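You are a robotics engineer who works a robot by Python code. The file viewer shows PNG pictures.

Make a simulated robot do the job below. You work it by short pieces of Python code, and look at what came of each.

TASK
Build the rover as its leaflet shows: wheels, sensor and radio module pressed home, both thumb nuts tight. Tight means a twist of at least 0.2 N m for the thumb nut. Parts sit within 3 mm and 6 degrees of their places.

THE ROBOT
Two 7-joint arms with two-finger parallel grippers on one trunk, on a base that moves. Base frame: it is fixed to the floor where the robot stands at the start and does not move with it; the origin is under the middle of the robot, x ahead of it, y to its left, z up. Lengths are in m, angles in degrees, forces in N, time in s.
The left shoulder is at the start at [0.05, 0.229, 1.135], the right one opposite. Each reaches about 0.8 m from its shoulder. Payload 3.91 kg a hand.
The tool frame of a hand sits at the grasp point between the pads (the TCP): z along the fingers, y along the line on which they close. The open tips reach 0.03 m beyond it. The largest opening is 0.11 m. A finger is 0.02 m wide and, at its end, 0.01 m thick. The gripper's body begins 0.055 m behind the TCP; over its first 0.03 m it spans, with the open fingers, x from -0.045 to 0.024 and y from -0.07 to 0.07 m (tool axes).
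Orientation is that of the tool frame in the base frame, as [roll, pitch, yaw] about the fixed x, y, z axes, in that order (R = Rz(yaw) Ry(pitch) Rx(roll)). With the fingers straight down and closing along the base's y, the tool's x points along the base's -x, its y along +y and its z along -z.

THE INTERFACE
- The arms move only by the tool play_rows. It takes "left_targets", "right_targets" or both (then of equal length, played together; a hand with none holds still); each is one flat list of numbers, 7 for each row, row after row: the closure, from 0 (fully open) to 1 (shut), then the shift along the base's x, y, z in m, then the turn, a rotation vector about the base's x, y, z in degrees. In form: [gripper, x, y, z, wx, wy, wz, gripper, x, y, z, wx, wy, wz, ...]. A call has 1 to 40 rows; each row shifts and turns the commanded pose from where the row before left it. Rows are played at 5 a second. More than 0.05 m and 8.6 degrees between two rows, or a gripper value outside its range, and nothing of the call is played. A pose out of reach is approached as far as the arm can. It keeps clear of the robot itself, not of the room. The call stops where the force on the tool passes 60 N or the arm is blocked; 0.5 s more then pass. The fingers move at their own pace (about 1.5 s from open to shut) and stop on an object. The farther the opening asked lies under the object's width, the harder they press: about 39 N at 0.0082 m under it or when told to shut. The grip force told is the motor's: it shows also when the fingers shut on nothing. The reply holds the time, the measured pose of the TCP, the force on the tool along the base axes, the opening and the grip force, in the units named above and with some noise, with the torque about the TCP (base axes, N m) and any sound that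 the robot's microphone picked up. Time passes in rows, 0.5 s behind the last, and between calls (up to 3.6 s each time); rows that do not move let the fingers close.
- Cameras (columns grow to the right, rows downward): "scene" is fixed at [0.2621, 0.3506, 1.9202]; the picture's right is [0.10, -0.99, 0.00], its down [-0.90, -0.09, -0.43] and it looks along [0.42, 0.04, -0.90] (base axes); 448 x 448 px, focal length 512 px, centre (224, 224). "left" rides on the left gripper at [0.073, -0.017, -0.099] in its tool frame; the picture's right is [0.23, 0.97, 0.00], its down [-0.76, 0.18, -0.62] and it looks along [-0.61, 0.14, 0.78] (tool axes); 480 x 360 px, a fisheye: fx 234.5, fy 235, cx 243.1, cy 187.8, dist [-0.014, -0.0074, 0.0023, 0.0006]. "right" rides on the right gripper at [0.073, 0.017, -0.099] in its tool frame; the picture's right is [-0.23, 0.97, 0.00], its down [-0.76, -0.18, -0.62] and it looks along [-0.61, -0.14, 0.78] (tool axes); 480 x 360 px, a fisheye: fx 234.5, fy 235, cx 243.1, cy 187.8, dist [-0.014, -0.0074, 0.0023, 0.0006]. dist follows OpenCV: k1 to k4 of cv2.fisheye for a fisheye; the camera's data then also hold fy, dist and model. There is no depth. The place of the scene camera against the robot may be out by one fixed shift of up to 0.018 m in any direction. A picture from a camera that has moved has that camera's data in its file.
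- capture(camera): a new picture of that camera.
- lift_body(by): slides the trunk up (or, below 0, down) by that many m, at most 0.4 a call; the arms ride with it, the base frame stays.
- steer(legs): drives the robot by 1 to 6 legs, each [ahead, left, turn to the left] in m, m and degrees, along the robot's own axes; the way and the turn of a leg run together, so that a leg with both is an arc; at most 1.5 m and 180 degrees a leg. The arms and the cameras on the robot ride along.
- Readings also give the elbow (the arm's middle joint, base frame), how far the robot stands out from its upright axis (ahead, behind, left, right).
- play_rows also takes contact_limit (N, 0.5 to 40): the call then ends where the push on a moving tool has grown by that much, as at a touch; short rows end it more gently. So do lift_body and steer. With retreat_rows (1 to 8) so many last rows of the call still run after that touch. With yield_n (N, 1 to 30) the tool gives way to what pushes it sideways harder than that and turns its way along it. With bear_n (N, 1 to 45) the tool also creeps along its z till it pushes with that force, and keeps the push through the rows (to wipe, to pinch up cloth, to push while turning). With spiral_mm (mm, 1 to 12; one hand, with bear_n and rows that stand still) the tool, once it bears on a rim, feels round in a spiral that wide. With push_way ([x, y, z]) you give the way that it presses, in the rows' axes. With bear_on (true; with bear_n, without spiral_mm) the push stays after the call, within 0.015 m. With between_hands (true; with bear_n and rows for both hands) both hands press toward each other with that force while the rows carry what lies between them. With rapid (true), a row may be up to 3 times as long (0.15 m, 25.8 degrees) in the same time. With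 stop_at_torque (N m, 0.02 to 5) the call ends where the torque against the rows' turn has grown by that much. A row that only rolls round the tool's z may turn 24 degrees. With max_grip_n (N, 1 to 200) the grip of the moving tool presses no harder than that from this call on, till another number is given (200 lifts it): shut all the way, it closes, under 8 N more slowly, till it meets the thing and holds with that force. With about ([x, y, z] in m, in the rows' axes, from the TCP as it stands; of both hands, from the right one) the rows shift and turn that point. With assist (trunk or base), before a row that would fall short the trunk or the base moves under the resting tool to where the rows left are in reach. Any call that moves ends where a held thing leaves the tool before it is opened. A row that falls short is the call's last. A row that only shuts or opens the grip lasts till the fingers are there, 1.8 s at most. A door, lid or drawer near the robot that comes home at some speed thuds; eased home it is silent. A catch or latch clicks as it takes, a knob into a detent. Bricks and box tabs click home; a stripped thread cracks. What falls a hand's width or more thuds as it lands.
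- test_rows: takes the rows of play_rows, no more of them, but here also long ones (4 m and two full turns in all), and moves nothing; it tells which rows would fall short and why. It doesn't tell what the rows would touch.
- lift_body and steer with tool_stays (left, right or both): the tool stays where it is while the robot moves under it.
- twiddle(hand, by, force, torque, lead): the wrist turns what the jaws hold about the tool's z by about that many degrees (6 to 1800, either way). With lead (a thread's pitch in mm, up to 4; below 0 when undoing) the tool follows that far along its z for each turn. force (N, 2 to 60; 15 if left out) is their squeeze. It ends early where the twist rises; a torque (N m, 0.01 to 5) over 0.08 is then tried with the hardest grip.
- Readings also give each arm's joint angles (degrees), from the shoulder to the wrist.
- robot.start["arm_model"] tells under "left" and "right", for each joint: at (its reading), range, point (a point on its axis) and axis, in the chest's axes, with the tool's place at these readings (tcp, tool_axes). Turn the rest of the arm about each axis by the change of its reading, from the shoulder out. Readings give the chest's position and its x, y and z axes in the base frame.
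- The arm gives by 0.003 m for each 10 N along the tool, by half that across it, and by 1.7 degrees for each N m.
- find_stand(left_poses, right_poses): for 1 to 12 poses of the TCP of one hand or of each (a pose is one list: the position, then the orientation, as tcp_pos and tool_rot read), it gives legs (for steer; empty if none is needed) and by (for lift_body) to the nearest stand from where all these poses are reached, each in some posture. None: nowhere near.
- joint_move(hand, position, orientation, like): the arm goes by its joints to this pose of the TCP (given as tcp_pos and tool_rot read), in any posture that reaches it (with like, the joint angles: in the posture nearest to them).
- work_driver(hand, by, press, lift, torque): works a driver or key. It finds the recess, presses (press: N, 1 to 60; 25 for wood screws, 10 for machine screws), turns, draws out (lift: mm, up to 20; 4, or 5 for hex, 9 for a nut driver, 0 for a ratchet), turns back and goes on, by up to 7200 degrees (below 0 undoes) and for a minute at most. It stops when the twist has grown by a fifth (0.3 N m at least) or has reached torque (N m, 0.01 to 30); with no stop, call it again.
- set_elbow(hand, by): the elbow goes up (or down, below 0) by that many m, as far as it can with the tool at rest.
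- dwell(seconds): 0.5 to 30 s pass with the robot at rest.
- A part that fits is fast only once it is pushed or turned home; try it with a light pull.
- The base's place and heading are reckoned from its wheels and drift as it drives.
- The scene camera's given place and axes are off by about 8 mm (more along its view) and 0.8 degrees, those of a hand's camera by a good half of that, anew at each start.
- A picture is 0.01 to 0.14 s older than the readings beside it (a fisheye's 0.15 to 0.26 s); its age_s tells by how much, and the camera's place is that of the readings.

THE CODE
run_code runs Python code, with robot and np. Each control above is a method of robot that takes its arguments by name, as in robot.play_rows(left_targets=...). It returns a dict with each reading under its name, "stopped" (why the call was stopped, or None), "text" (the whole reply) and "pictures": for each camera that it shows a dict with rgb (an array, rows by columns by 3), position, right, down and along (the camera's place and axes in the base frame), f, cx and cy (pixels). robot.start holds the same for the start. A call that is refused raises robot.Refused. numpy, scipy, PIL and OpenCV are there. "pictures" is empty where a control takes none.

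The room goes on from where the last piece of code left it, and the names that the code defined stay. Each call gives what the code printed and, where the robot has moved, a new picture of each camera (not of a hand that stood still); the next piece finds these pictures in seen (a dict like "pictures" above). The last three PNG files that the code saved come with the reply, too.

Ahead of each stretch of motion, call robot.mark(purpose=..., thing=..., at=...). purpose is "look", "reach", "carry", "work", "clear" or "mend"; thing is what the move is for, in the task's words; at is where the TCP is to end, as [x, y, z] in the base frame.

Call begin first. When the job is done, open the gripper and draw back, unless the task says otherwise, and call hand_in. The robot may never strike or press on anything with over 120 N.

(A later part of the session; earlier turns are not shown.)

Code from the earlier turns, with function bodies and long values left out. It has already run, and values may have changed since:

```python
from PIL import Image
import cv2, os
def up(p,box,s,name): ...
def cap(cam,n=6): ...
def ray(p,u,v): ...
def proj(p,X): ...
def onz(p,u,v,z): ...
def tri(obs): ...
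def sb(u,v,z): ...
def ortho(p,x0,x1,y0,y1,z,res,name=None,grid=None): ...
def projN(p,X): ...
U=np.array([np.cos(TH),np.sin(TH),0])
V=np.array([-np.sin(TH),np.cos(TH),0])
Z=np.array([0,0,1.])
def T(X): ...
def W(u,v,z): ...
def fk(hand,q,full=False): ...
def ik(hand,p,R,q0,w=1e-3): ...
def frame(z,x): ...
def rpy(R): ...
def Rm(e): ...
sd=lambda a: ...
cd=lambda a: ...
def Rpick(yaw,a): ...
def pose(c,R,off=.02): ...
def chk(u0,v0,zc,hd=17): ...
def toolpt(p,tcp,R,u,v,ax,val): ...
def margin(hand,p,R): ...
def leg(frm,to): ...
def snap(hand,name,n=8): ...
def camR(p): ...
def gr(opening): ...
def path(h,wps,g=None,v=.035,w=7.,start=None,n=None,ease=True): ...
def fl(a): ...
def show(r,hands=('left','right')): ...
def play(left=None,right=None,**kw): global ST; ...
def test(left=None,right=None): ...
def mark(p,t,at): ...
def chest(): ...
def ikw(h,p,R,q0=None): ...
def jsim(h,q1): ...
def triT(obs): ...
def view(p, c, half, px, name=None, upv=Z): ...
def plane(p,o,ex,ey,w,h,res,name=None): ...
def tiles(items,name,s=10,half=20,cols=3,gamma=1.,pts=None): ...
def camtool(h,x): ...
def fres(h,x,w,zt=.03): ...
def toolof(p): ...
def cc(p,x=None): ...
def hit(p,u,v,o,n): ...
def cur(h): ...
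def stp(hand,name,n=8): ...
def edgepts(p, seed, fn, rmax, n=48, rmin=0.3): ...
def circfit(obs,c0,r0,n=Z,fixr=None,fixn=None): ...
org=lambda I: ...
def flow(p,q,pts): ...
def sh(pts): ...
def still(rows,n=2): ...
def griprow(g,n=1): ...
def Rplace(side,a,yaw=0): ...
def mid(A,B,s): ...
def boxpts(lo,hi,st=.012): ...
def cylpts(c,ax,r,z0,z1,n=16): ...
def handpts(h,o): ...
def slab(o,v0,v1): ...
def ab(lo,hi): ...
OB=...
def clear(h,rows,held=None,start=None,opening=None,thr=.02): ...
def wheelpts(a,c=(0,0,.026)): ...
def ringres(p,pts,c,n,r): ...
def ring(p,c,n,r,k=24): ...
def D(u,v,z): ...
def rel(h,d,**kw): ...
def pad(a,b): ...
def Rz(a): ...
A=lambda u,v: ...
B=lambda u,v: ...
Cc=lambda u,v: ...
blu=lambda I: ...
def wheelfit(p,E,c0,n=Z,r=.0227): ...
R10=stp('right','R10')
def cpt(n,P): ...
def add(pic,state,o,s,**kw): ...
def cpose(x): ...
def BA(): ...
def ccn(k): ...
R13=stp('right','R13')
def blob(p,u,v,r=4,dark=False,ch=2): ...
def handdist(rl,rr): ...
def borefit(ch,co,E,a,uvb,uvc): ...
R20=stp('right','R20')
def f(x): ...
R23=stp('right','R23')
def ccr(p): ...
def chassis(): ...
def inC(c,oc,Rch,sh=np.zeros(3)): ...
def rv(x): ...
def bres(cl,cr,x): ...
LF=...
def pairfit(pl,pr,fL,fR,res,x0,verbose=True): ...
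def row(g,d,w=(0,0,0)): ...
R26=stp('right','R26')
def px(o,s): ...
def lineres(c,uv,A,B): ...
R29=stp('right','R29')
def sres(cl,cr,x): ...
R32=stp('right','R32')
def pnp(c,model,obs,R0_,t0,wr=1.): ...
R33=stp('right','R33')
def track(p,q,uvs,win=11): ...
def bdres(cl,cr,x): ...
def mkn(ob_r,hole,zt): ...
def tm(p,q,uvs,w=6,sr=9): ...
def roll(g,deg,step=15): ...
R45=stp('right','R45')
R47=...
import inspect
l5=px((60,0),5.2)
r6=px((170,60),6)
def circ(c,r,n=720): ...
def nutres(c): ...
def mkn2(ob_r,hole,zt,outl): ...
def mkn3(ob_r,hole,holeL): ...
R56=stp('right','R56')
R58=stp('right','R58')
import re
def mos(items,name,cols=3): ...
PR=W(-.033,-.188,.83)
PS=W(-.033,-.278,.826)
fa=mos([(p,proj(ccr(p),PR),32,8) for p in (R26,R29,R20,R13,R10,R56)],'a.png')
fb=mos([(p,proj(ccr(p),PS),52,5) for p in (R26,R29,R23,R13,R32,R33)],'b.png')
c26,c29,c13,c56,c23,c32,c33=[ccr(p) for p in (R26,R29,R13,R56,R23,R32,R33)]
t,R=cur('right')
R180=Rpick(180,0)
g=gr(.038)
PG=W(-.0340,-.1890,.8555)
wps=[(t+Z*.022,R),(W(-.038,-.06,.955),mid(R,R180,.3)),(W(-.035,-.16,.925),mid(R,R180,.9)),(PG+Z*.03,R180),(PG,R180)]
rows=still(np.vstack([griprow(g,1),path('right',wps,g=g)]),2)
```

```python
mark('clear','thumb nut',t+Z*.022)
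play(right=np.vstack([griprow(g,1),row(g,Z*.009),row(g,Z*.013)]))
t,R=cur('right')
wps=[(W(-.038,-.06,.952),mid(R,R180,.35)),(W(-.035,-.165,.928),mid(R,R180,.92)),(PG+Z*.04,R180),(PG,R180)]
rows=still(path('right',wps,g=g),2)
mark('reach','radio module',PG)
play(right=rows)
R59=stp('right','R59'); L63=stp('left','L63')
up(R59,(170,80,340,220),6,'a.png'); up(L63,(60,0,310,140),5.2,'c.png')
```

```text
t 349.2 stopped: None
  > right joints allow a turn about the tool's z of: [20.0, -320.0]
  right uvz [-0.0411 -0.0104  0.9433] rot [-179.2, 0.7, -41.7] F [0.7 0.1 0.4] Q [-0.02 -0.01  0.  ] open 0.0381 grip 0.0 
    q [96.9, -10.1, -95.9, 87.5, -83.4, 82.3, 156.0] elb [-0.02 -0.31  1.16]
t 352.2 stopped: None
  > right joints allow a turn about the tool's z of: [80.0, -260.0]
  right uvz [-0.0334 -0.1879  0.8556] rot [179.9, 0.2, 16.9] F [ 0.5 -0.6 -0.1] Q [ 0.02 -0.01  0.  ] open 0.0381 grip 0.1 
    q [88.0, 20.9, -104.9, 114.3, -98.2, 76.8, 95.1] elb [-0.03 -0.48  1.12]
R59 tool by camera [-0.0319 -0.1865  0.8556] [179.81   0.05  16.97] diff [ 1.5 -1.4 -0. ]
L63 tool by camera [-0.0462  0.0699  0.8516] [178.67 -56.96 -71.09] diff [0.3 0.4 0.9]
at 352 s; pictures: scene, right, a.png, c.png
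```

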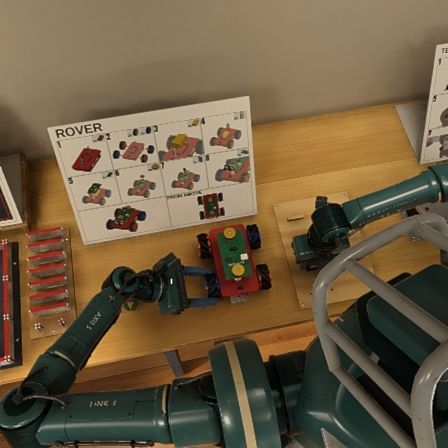

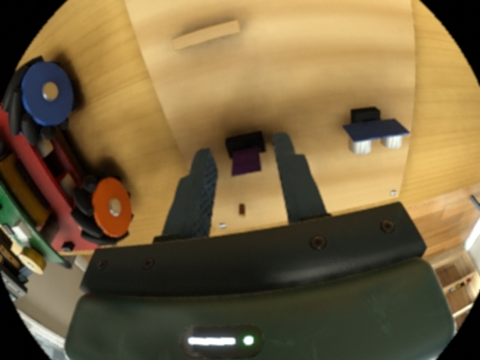

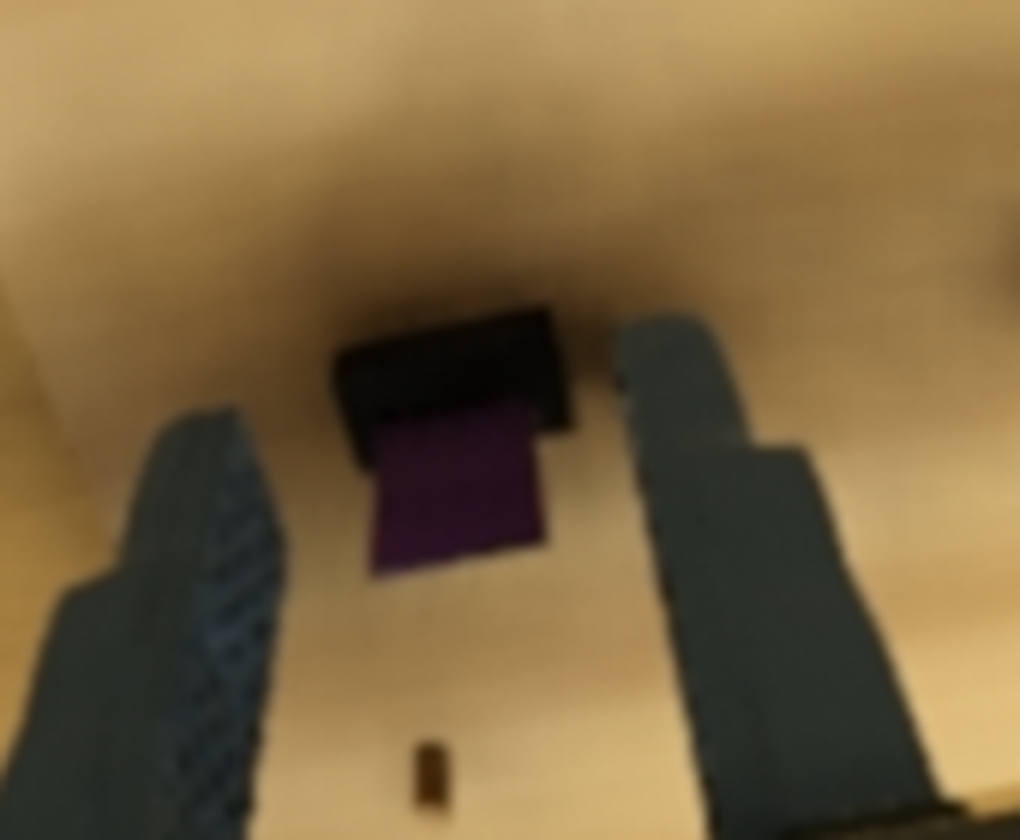

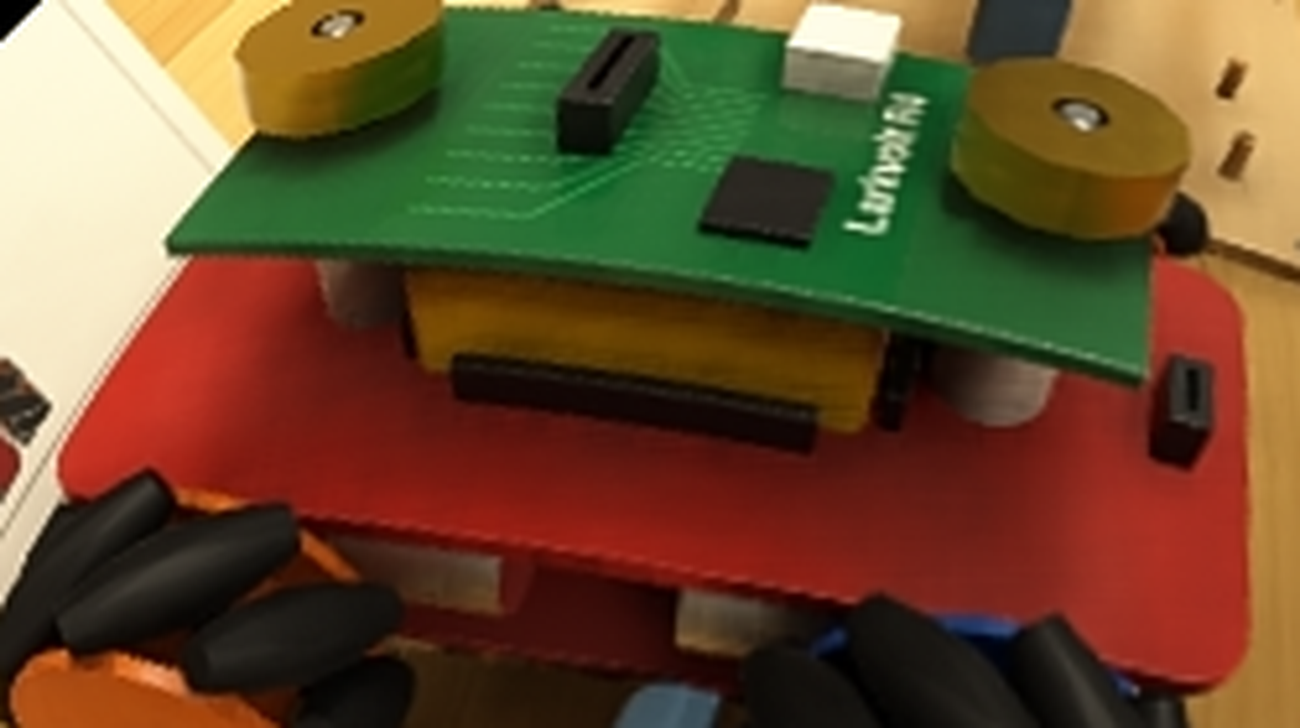

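```python
q6=px((170,80),6); c59=ccr(R59)
def tl(c,X): return (c['R'].T@(X-c['t'])*1000).round(1)
for n,uv,z in [('tL',(369,579),.8425),('tR',(549,543),.8425),('bL',(380,429),.816),('bR',(530,399),.816)]:
    X=onz(c59,*q6(*uv),z); print(n,T(X),tl(c59,X))
print('radio top R',triT([(c26,*fa[0](263,282)),(c13,*fa[3](198,822)),(c59,*q6(549,543))]))
print('radio top L',triT([(c26,*fa[0](430,285)),(c13,*fa[3](310,805)),(c59,*q6(369,579))]))
print('radio bot R',triT([(c26,*fa[0](57,203)),(c13,*fa[3](157,751)),(c29,*fa[1](652,176)),(c59,*q6(530,399))]))
def upg(p,box,s,name,gam=.6):
    im=np.array(Image.fromarray(p['rgb']).crop(box).resize((int((box[2]-box[0])*s),int((box[3]-box[1])*s)),Image.LANCZOS))
    Image.fromarray((255*(im/255.)**gam).astype(np.uint8)).save(name)
upg(R59,(210,120,290,190),12,'a.png',.5); upg(R59,(330,95,420,165),12,'b.png',.5)
for p in (R47,R58):
    c=ccr(p); print(tl(c,hit(c,*r6(440,583 if p is R47 else 595),c['t']+c['R'][:,2]*.0235,c['R'][:,2])))
```

```text
tL [-0.0358 -0.1778  0.8425] [-3.9 -8.7 13.1]
tR [-0.0356 -0.1959  0.8425] [-3.7  9.3 13.1]
bL [-0.034  -0.1785  0.816 ] [-2.1 -8.2 39.6]
bR [-0.0341 -0.1958  0.816 ] [-2.2  9.1 39.6]
radio top R (array([-0.0342, -0.1984,  0.8437]), [array([0.9, 0.8]), array([ 1.6, -0.8]), array([ 3.9, -1.6])])
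radio top L (array([-0.0342, -0.181 ,  0.844 ]), [array([0.6, 1.3]), array([ 2.1, -0.7]), array([ 4.5, -1.6])])
radio bot R (array([-0.033 , -0.1987,  0.8172]), [array([0.9, 1.4]), array([ 1.3, -1.4]), array([0.7, 0.5]), array([ 4.1, -1.4])])
[ 1.4 -0.4 23.5]
[-0.  -0.7 23.5]
at 352 s; pictures: a.png, b.png
```

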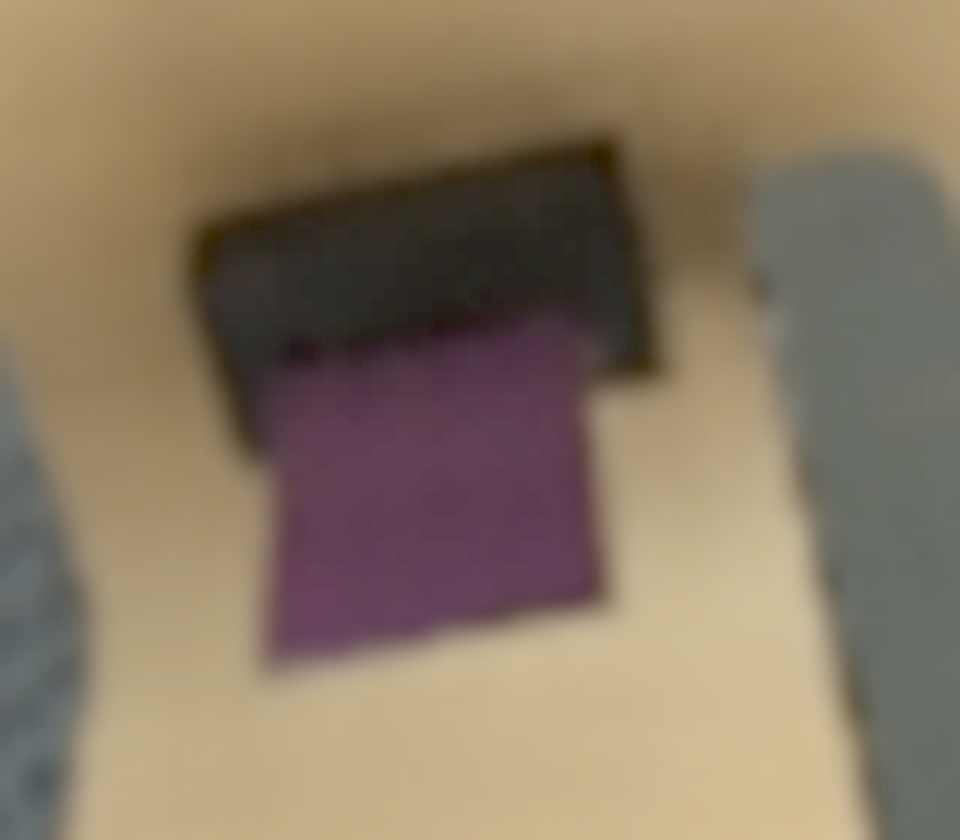

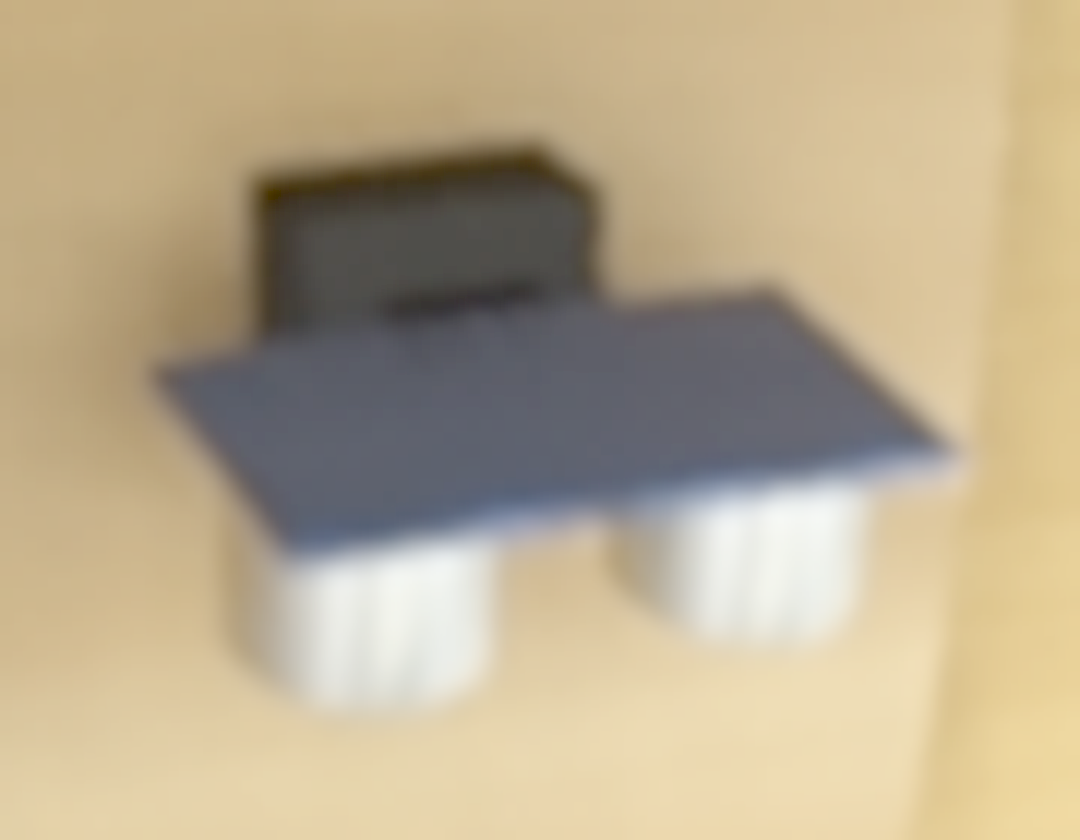

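```python
d=c59['R']@np.array([-.002,.0007,0])
play(right=np.array([row(gr(.028),d),row(gr(.024),d*0),row(1,d*0),row(1,d*0)]),max_grip_n=25)
R60=stp('right','R60'); upg(R60,(210,120,290,190),12,'a.png',.5)
```

```text
t 353.7 stopped: None
  > right joints allow a turn about the tool's z of: [80.0, -260.0]
  right uvz [-0.0351 -0.1894  0.8553] rot [179.9, 0.2, 16.9] F [ 0.1 -0.4  0.4] Q [-0.02 -0.01  0.01] open 0.0171 grip 22.4 
    q [88.0, 21.1, -104.9, 114.9, -98.4, 76.8, 95.5] elb [-0.03 -0.48  1.12]
R60 tool by camera [-0.0343 -0.189   0.8549] [179.87   0.11  16.91] diff [ 0.9 -0.4  0.4]
at 354 s; pictures: scene, right, a.png
```

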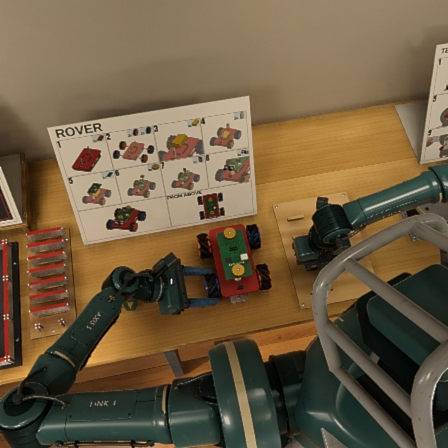

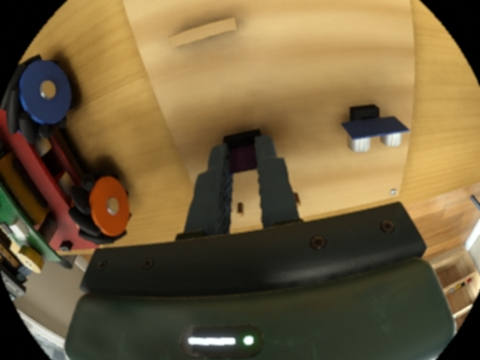

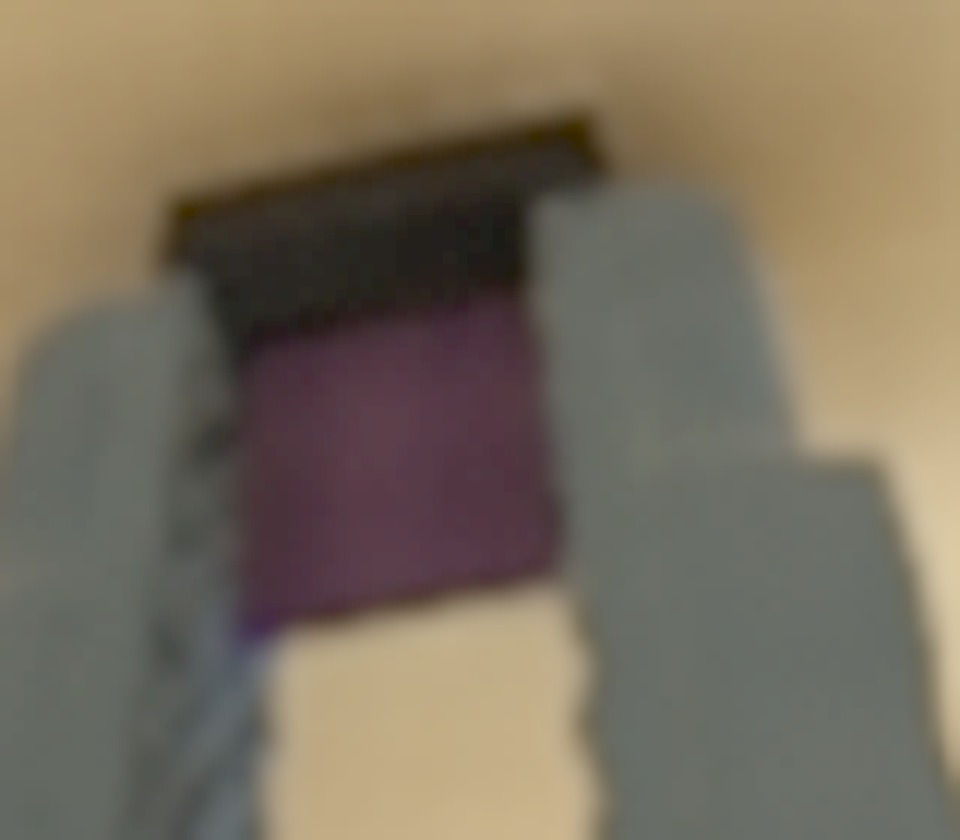

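```python
oc,Rc_=chassis(); print(T(oc),rpy(Rc_))
yawc=np.degrees(np.arctan2(Rc_[:,0]@V,Rc_[:,0]@U)); print(yawc)
PH=oc+Rc_@np.array([.009,-.0003,.095])+D(.0015,.0005,.0015); print(T(PH))
t,R=cur('right'); RH=Rpick(180+yawc,0)
OB.pop('radio',None)
r1=np.array([row(1,Z*d_) for d_ in (.003,.005,.007)])
wps=[(t+Z*.05,R),(W(-.02,-.13,.955),mid(R,RH,.5)),(PH+D(-.003,-.02,.02),RH),(PH,RH)]
rows=still(np.vstack([r1,path('right',wps,g=1,start=(t+Z*.015,R))]),2)
held=boxpts([-.004,-.009,.013],[.001,.009,.05],.005)
clear('right',rows,held,opening=.018); test(right=rows)
```

```text
[ 0.004  -0.0118  0.8523] [ 0.4716  0.4117 17.3435]
0.34353552161195783
[ 0.0152 -0.0124  0.9487]
15 rows {('table', 'held'): (0.0054, 0), ('tray', 'held'): (0.0004, 0), ('brd', 'held'): (0.0137, 12), ('nutF', 'held'): (0.0178, 14)}
every row is in reach
at 354 s; pictures: scene
```

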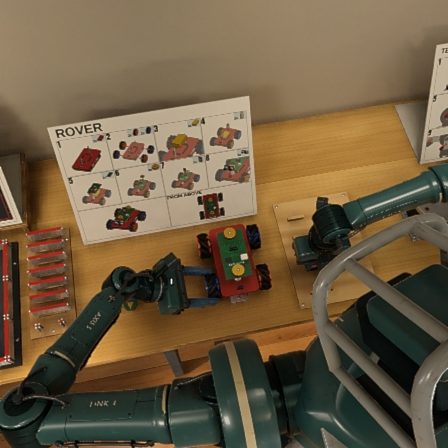

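```python
mark('carry','radio module',PH)
play(right=rows)
R61=stp('right','R61'); L64=stp('left','L64')
upg(R61,(210,120,290,190),12,'a.png',.6); upg(L64,(150,0,220,40),14,'b.png',.7); up(R61,(150,60,350,230),5,'c.png')
```

```text
t 356.8 stopped: None
  > right joints allow a turn about the tool's z of: [90.0, -250.0]
  right uvz [ 0.0146 -0.0115  0.9473] rot [-179.8, 0.1, 17.4] F [ 0.2  0.8 -0.1] Q [-0.01 -0.05  0.04] open 0.0171 grip 22.6 
    q [94.0, -10.3, -94.7, 76.1, -84.8, 85.5, 86.1] elb [-0.02 -0.31  1.16]
R61 tool by camera [ 0.0148 -0.0126  0.9481] [-179.79   -0.     17.41] diff [ 0.2  1.1 -0.8]
L64 tool by camera [-0.0463  0.0698  0.8516] [178.65 -56.95 -71.05] diff [0.4 0.3 1. ]
at 357 s; pictures: scene, right, a.png, b.png, c.png
```

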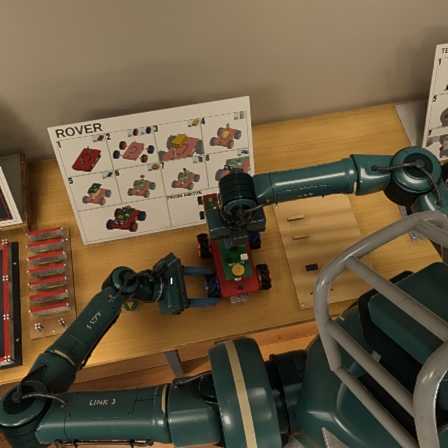

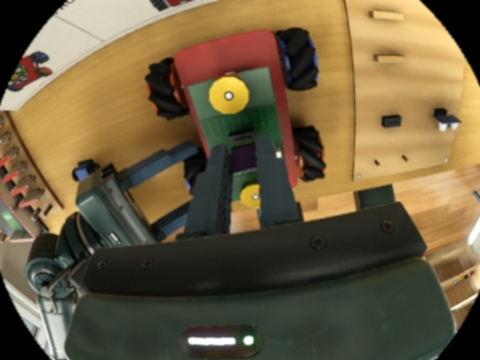

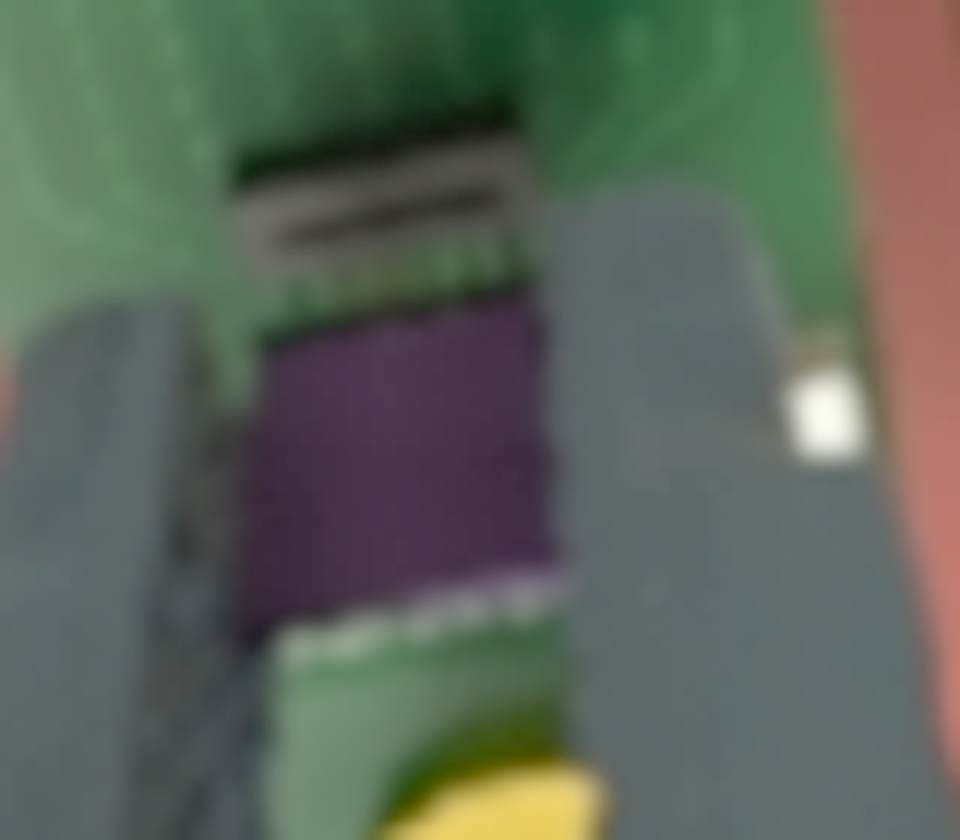

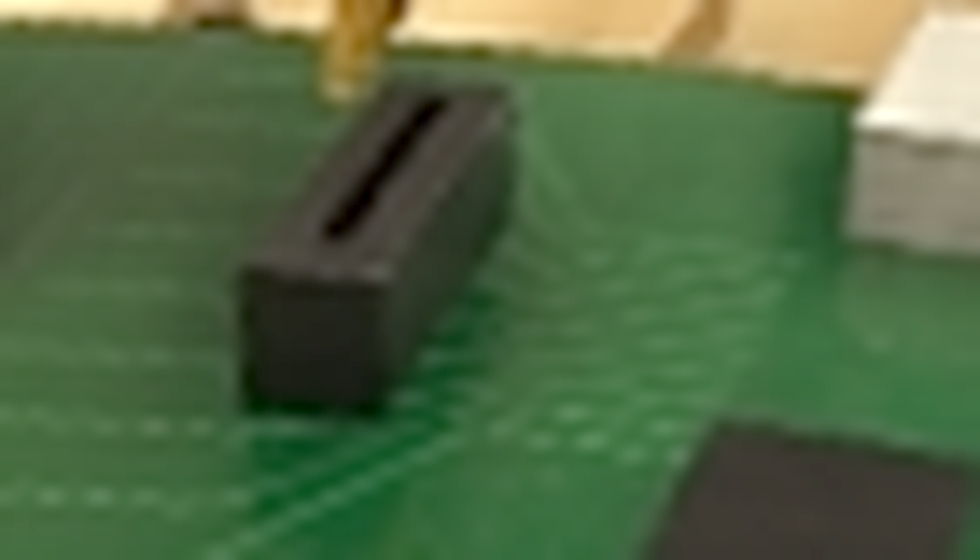

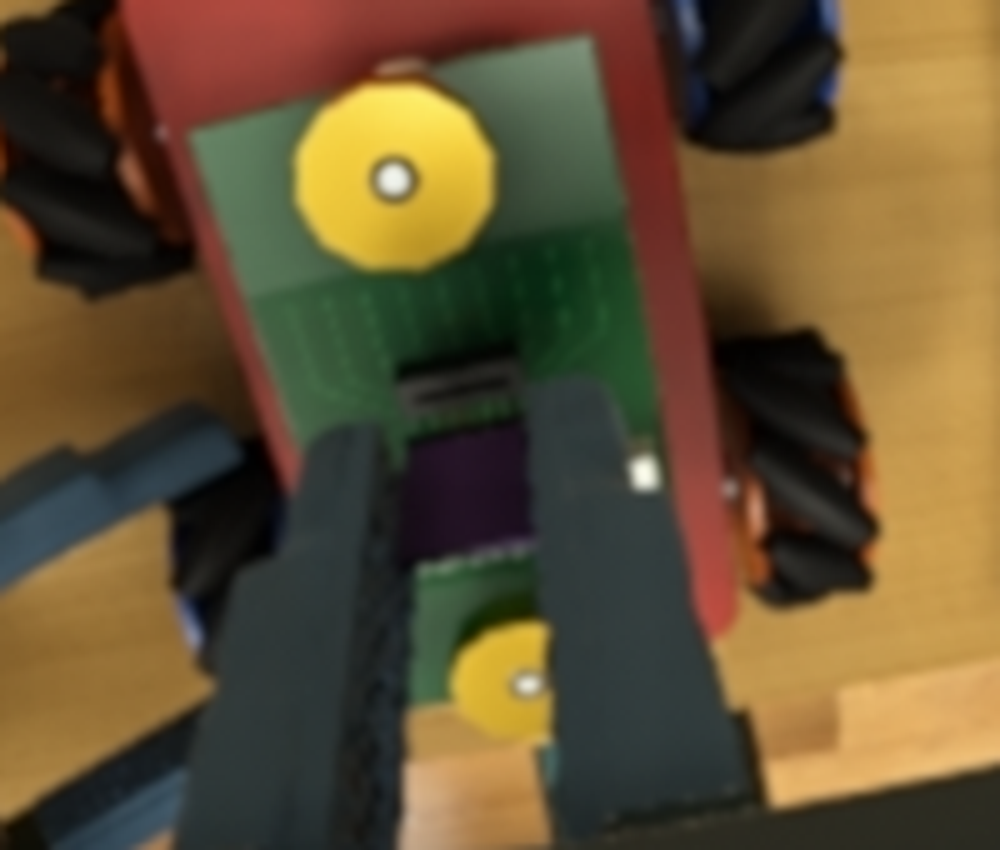

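```python
a12=px((210,120),12); b14=px((150,0),14); c5=px((150,60),5)
LP={'sF':l5(337,24),'sN':l5(1081,116),'slL':b14(331,235),'slR':b14(440,100),'FL':l5(165,241)}
P0={'sF':[43.3,.8,45.5],'sN':[-43.9,1,45],'slL':[9,6,40.4],'slR':[8.8,-6.6,40.4],'FL':[54.7,28.6,32.6]}
def fit2(pl,pr,LP,RP,P0,sd=.6):
    ks=list(LP)
    def res(cl,cr,x):
        X=x.reshape(-1,3); o=[]
        for k,P in zip(ks,X):
            o+=list(proj(cl,P/1000)-LP[k])
            if k in RP: o+=list(proj(cr,P/1000)-RP[k])
            o+=list((P-P0[k])/sd*.4)
        return np.array(o)
    x,(cl,cr),Rch,s=pairfit(pl,pr,LF,{},res,np.ravel([P0[k] for k in ks]),verbose=False)
    print('corr',s.x[:6].round(2),'max res',np.abs(s.fun[18:-12]).max().round(1)*.4)
    return dict(zip(ks,x.reshape(-1,3))),cl,cr,Rch
RP={'sF':c5(394,180),'sN':c5(527,684),'slL':a12(272,239),'slR':a12(503,190),'FL':c5(190,133)}
X,cl,cr,Rch=fit2(L64,R61,LP,RP,P0)
for k in X: print(k,X[k].round(2),tl(cr,X[k]/1000))
print('tcp',cr['t']*1000,'\n',cr['R'])
for yy in (-5.,-5.6,-6.2):
    P=hit(cl,*b14(339,98),cr['t']+cr['R'][:,1]*yy/1000,cr['R'][:,1]); print(yy,(P*1000).round(2),tl(cr,P),(proj(cr,P)-[210,120])*12)
for uv in [(265,352),(530,298)]: print(tl(cr,hit(cr,*a12(*uv),cr['t']+cr['R'][:,2]*.0385,cr['R'][:,2])))
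for uv in [(245,640),(560,572)]: print(tl(cr,hit(cr,*a12(*uv),cr['t']+cr['R'][:,2]*.012,cr['R'][:,2])))
R61=stp('right','R61',24); upg(R61,(226,128,258,154),30,'a.png',.7)
```

```text
corr [-1.17 -1.67 -0.16 -0.02  0.02 -0.01] max res 0.48
sF [43.37  0.71 45.81] [33.8 -2.5 49.7]
sN [-44.11   1.03  45.04] [-53.7  -3.   49.8]
slL [ 9.    6.71 40.82] [-0.6 -8.6 54.4]
slR [ 8.88 -7.28 40.58] [-0.8  5.4 54.7]
FL [54.47 28.3  32.42] [ 44.9 -30.2  62.9]
tcp [ 9.2529 -1.39   95.2677] 
 [[ 1.      0.0018  0.0067]
 [ 0.0019 -1.     -0.0096]
 [ 0.0066  0.0097 -0.9999]]
-5.0 [ 9.92  3.14 45.96] [ 0.4 -5.  49.3] [328.463  251.3281]
-5.6 [ 9.71  3.74 46.28] [ 0.1 -5.6 48.9] [319.2763 258.9626]
-6.2 [ 9.51  4.34 46.61] [-0.1 -6.2 48.6] [310.0793 266.6132]
[ 0.3 -8.4 38.5]
[ 0.3  6.7 38.5]
[-0.8 -8.5 12. ]
[-0.4  7.  12. ]
R61 tool by camera [ 0.0148 -0.0126  0.9481] [-179.79   -0.     17.41] diff [ 0.2  1.1 -0.8]
at 357 s; pictures: a.png
```

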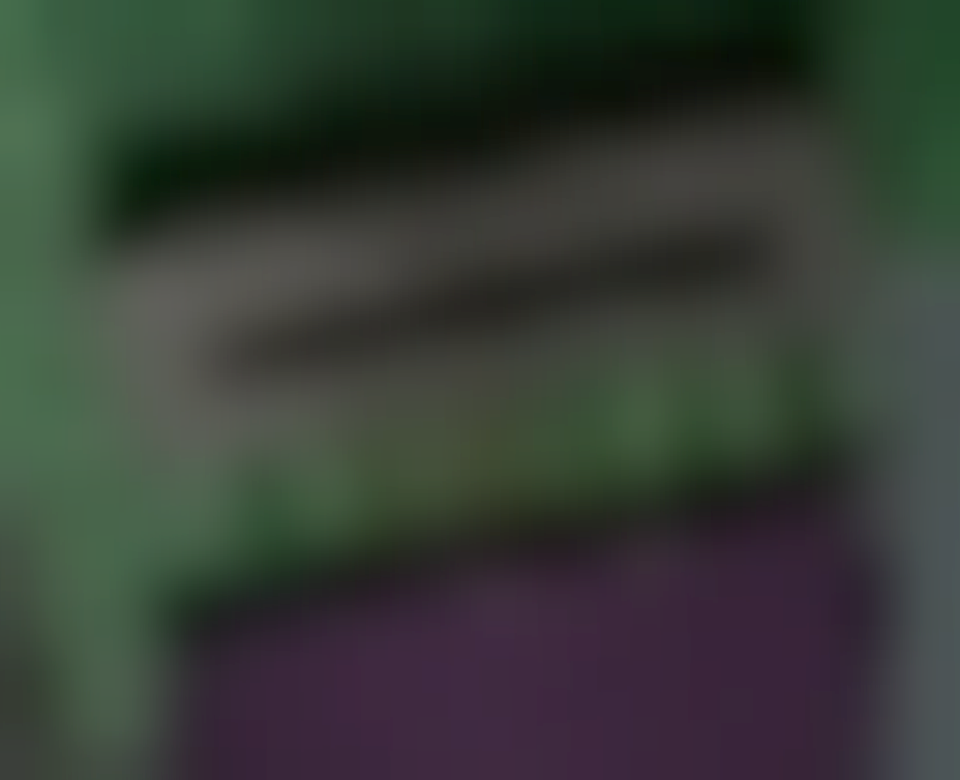

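```python
d=Rch@np.array([-.00035,.0011,-.0043])
play(right=still(np.array([row(1,d/2)]*2),2),max_grip_n=200)
R62=stp('right','R62',16); L65=stp('left','L65',16)
RP2=tm(R61,R62,{k:RP[k] for k in ('sF','FL')}); RP2.update(tm(R61,R62,{'sN':RP['sN']},w=3)); print({k:(RP2[k]-RP[k]) for k in RP2})
upg(R62,(210,120,290,190),12,'a.png',.6); upg(L65,(150,0,220,40),14,'b.png',.7)
```

```text
t 357.7 stopped: None
  > right joints allow a turn about the tool's z of: [80.0, -250.0]
  right uvz [ 0.012  -0.0134  0.9445] rot [-179.8, 0.1, 17.4] F [ 0.4  0.4 -0.7] Q [-0.02 -0.06  0.05] open 0.0169 grip 39.1 
    q [93.7, -10.4, -95.0, 76.5, -85.1, 85.2, 86.6] elb [-0.02 -0.31  1.15]
R62 tool by camera [ 0.0136 -0.012   0.9463] [-179.76   -0.01   17.37] diff [ 1.6 -1.4 -1.8]
L65 tool by camera [-0.0463  0.0698  0.8516] [178.64 -56.95 -71.05] diff [0.4 0.3 1. ]
{'sF': array([-0.25, -1.  ]), 'FL': array([-0.75, -1.  ]), 'sN': array([0.25, 1.  ])}
at 358 s; pictures: scene, right, a.png, b.png
```

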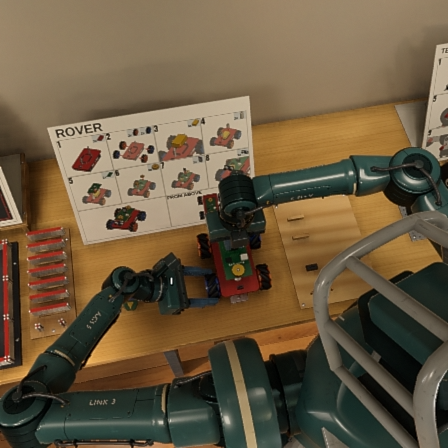

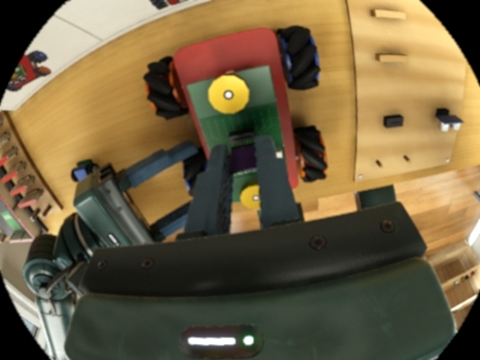

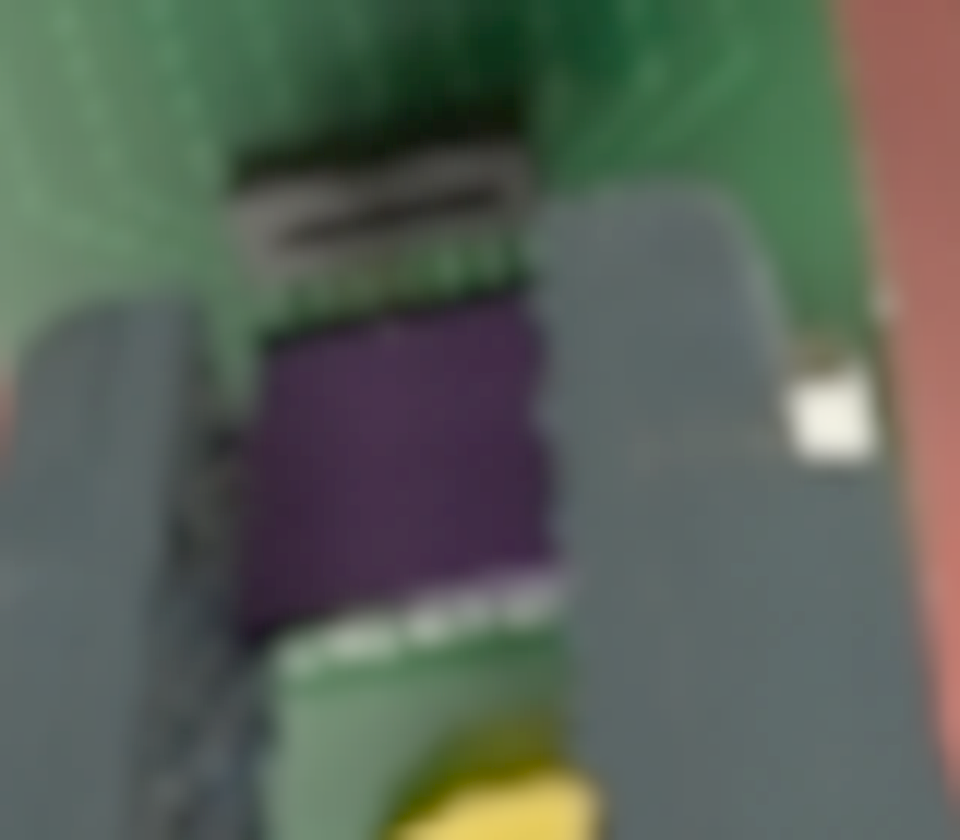

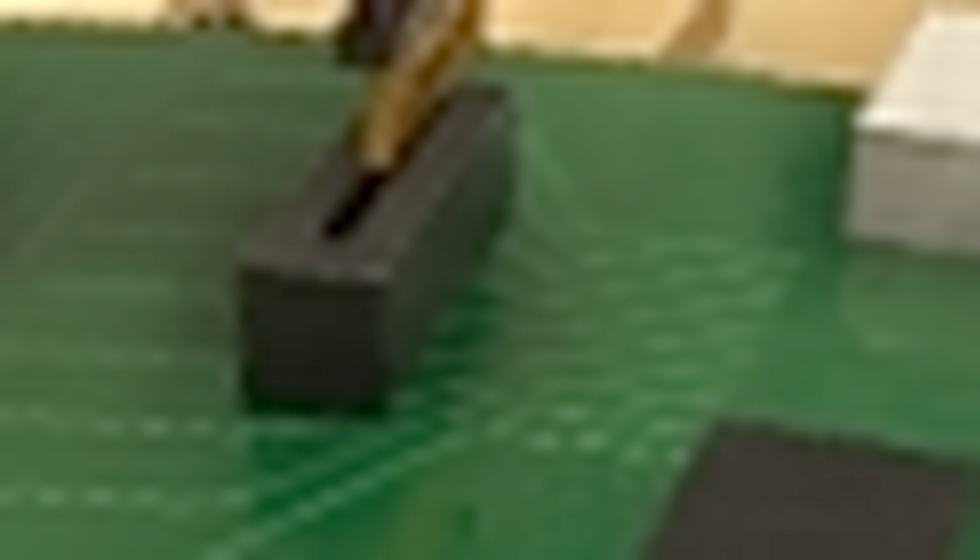

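```python
RP2.update({'slL':a12(273,241),'slR':a12(508,192)})
def pins(pl,pr,RP_,tip,yy=-6.75):
    X,cl,cr,Rch=fit2(pl,pr,LP,RP_,P0)
    P=hit(cl,*tip,cr['t']+cr['R'][:,1]*yy/1000,cr['R'][:,1]); Cn=(P+cr['R'][:,1]*(-.4-yy)/1000)*1000; S=(X['slL']+X['slR'])/2
    print('pin',(P*1000).round(2),'in tool',tl(cr,P),'centre-slot',(Cn-S).round(2),'by right cam',((cr['t']*1000+cr['R']@[-.3,-.4,48.3])-S).round(2),'slot',X['slL'].round(1),X['slR'].round(1))
    return Cn-S,cl,cr,Rch
e,cl,cr,Rch=pins(L65,R62,RP2,b14(374,168))
```

```text
corr [-1.2  -1.87 -1.   -0.02  0.02 -0.01] max res 0.48
pin [ 7.61  5.27 43.7 ] in tool [-0.8 -6.8 48.9] centre-slot [-1.27 -0.78  3.04] by right cam [-0.82 -0.77  3.61] slot [ 9.   6.7 40.8] [ 8.8 -7.3 40.6]
at 358 s; pictures: none, as the robot has not moved
```

```python
d=Rch@np.array([.0010,.0007,-.0016])
play(right=still(np.array([row(1,d)]),2))
R63=stp('right','R63',16); L66=stp('left','L66',16)
RP3=tm(R61,R63,{k:RP[k] for k in ('sF','FL')}); RP3.update(tm(R61,R63,{'sN':RP['sN']},w=3)); print({k:(RP3[k]-RP[k]) for k in RP3})
upg(R63,(210,120,290,190),12,'a.png',.6); upg(L66,(150,0,220,40),14,'b.png',.7)
```

```text
t 358.4 stopped: None
  > right joints allow a turn about the tool's z of: [80.0, -250.0]
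  right uvz [ 0.0145 -0.012   0.9418] rot [-179.8, 0.0, 17.4] F [1.4 0.1 1.6] Q [-0.03 -0.03  0.  ] open 0.0166 grip 39.2 
    q [93.4, -10.7, -95.3, 75.9, -85.3, 84.9, 86.3] elb [-0.03 -0.31  1.16]
R63 tool by camera [ 0.0143 -0.0107  0.9421] [-179.89    0.07   17.39] diff [-0.3 -1.2 -0.3]
L66 tool by camera [-0.0463  0.0698  0.8516] [178.64 -56.95 -71.05] diff [0.4 0.3 1. ]
{'sF': array([1.5 , 2.25]), 'FL': array([0.  , 1.25]), 'sN': array([2. , 4.5])}
at 358 s; pictures: scene, right, a.png, b.png
```

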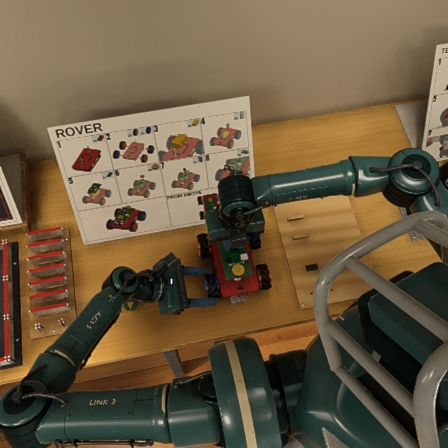

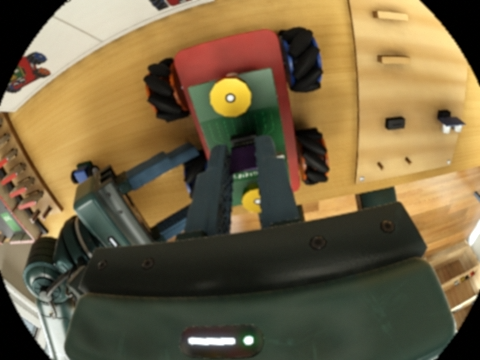

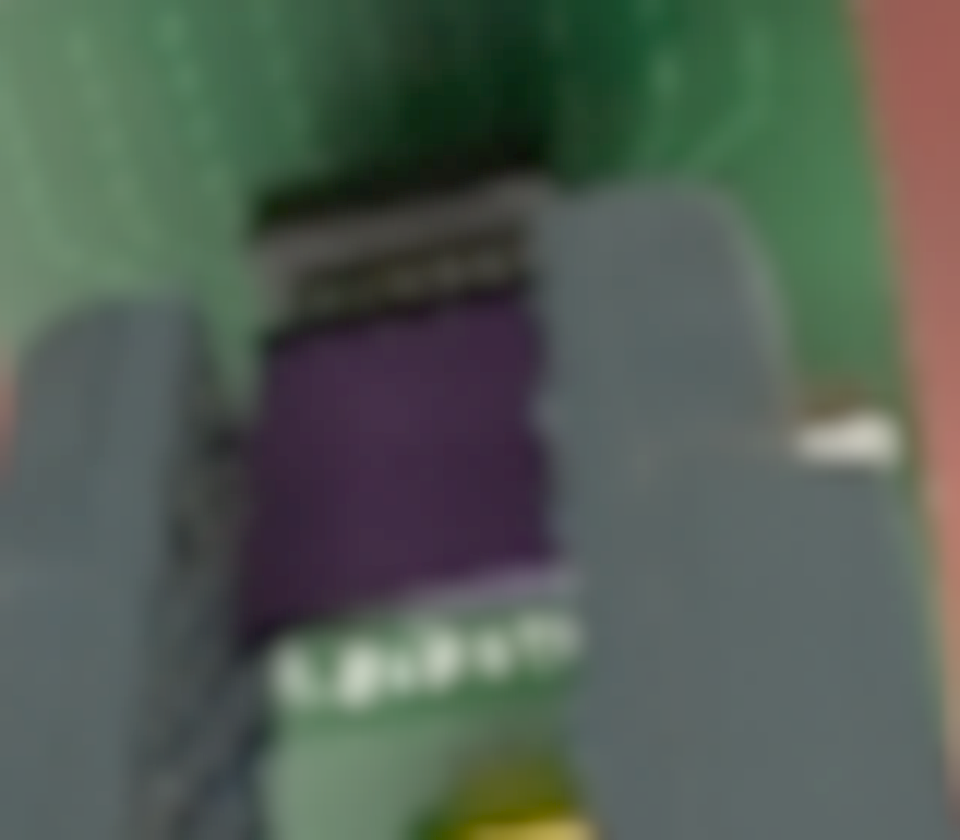

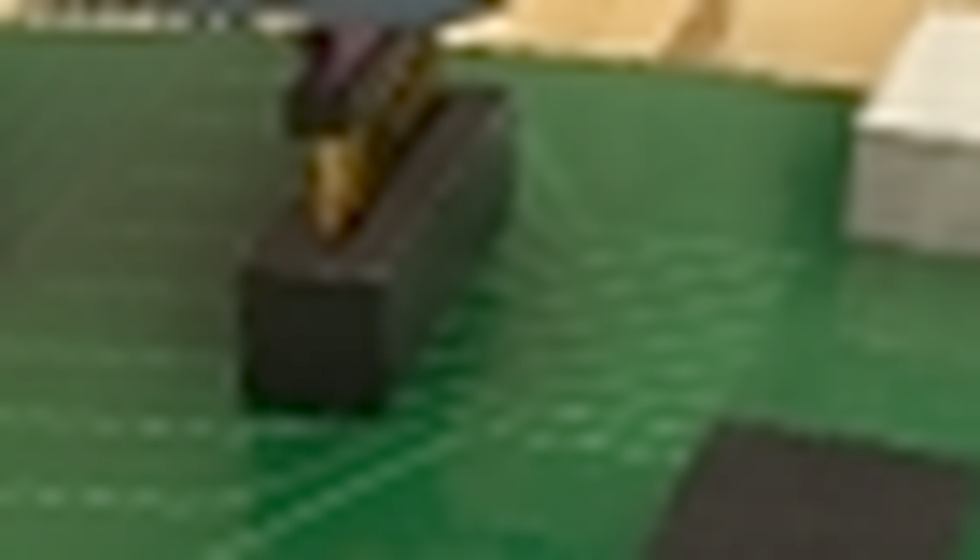

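```python
P0.update({'slL':[9.0,6.7,40.8],'slR':[8.85,-7.3,40.6]})
e,cl,cr,Rch=pins(L66,R63,RP3,b14(326,238))
t,R=cur('right'); mark('work','radio module',t-Z*.006)
play(right=griprow(1,8),bear_n=6)
R64=stp('right','R64',8); L67=stp('left','L67',8)
upg(R64,(210,120,290,190),12,'a.png',.6); upg(L67,(150,0,220,40),14,'b.png',.7)
```

```text
corr [-0.7  -1.83 -0.51 -0.02  0.   -0.01] max res 0.27999999999999997
pin [ 9.24  6.45 40.6 ] in tool [-0.3 -6.8 48.3] centre-slot [ 0.35  0.44 -0.09] by right cam [ 0.31  0.44 -0.09] slot [ 9.   6.6 40.9] [ 8.8 -7.3 40.7]
t 360.2 stopped: None
  > right joints allow a turn about the tool's z of: [80.0, -250.0]
  right uvz [ 0.0146 -0.0122  0.9374] rot [-179.8, 0.0, 17.4] F [ 0.9 -1.7  5.8] Q [-0.05 -0.02  0.03] open 0.0166 grip 39.2 
    q [93.1, -10.8, -95.5, 75.8, -85.5, 84.7, 86.2] elb [-0.02 -0.31  1.16]
R64 tool by camera [ 0.0139 -0.0105  0.9391] [-179.82    0.03   17.42] diff [-0.6 -1.7 -1.7]
L67 tool by camera [-0.0464  0.0698  0.8516] [178.64 -56.94 -71.03] diff [0.4 0.4 1. ]
at 360 s; pictures: scene, right, a.png, b.png
```

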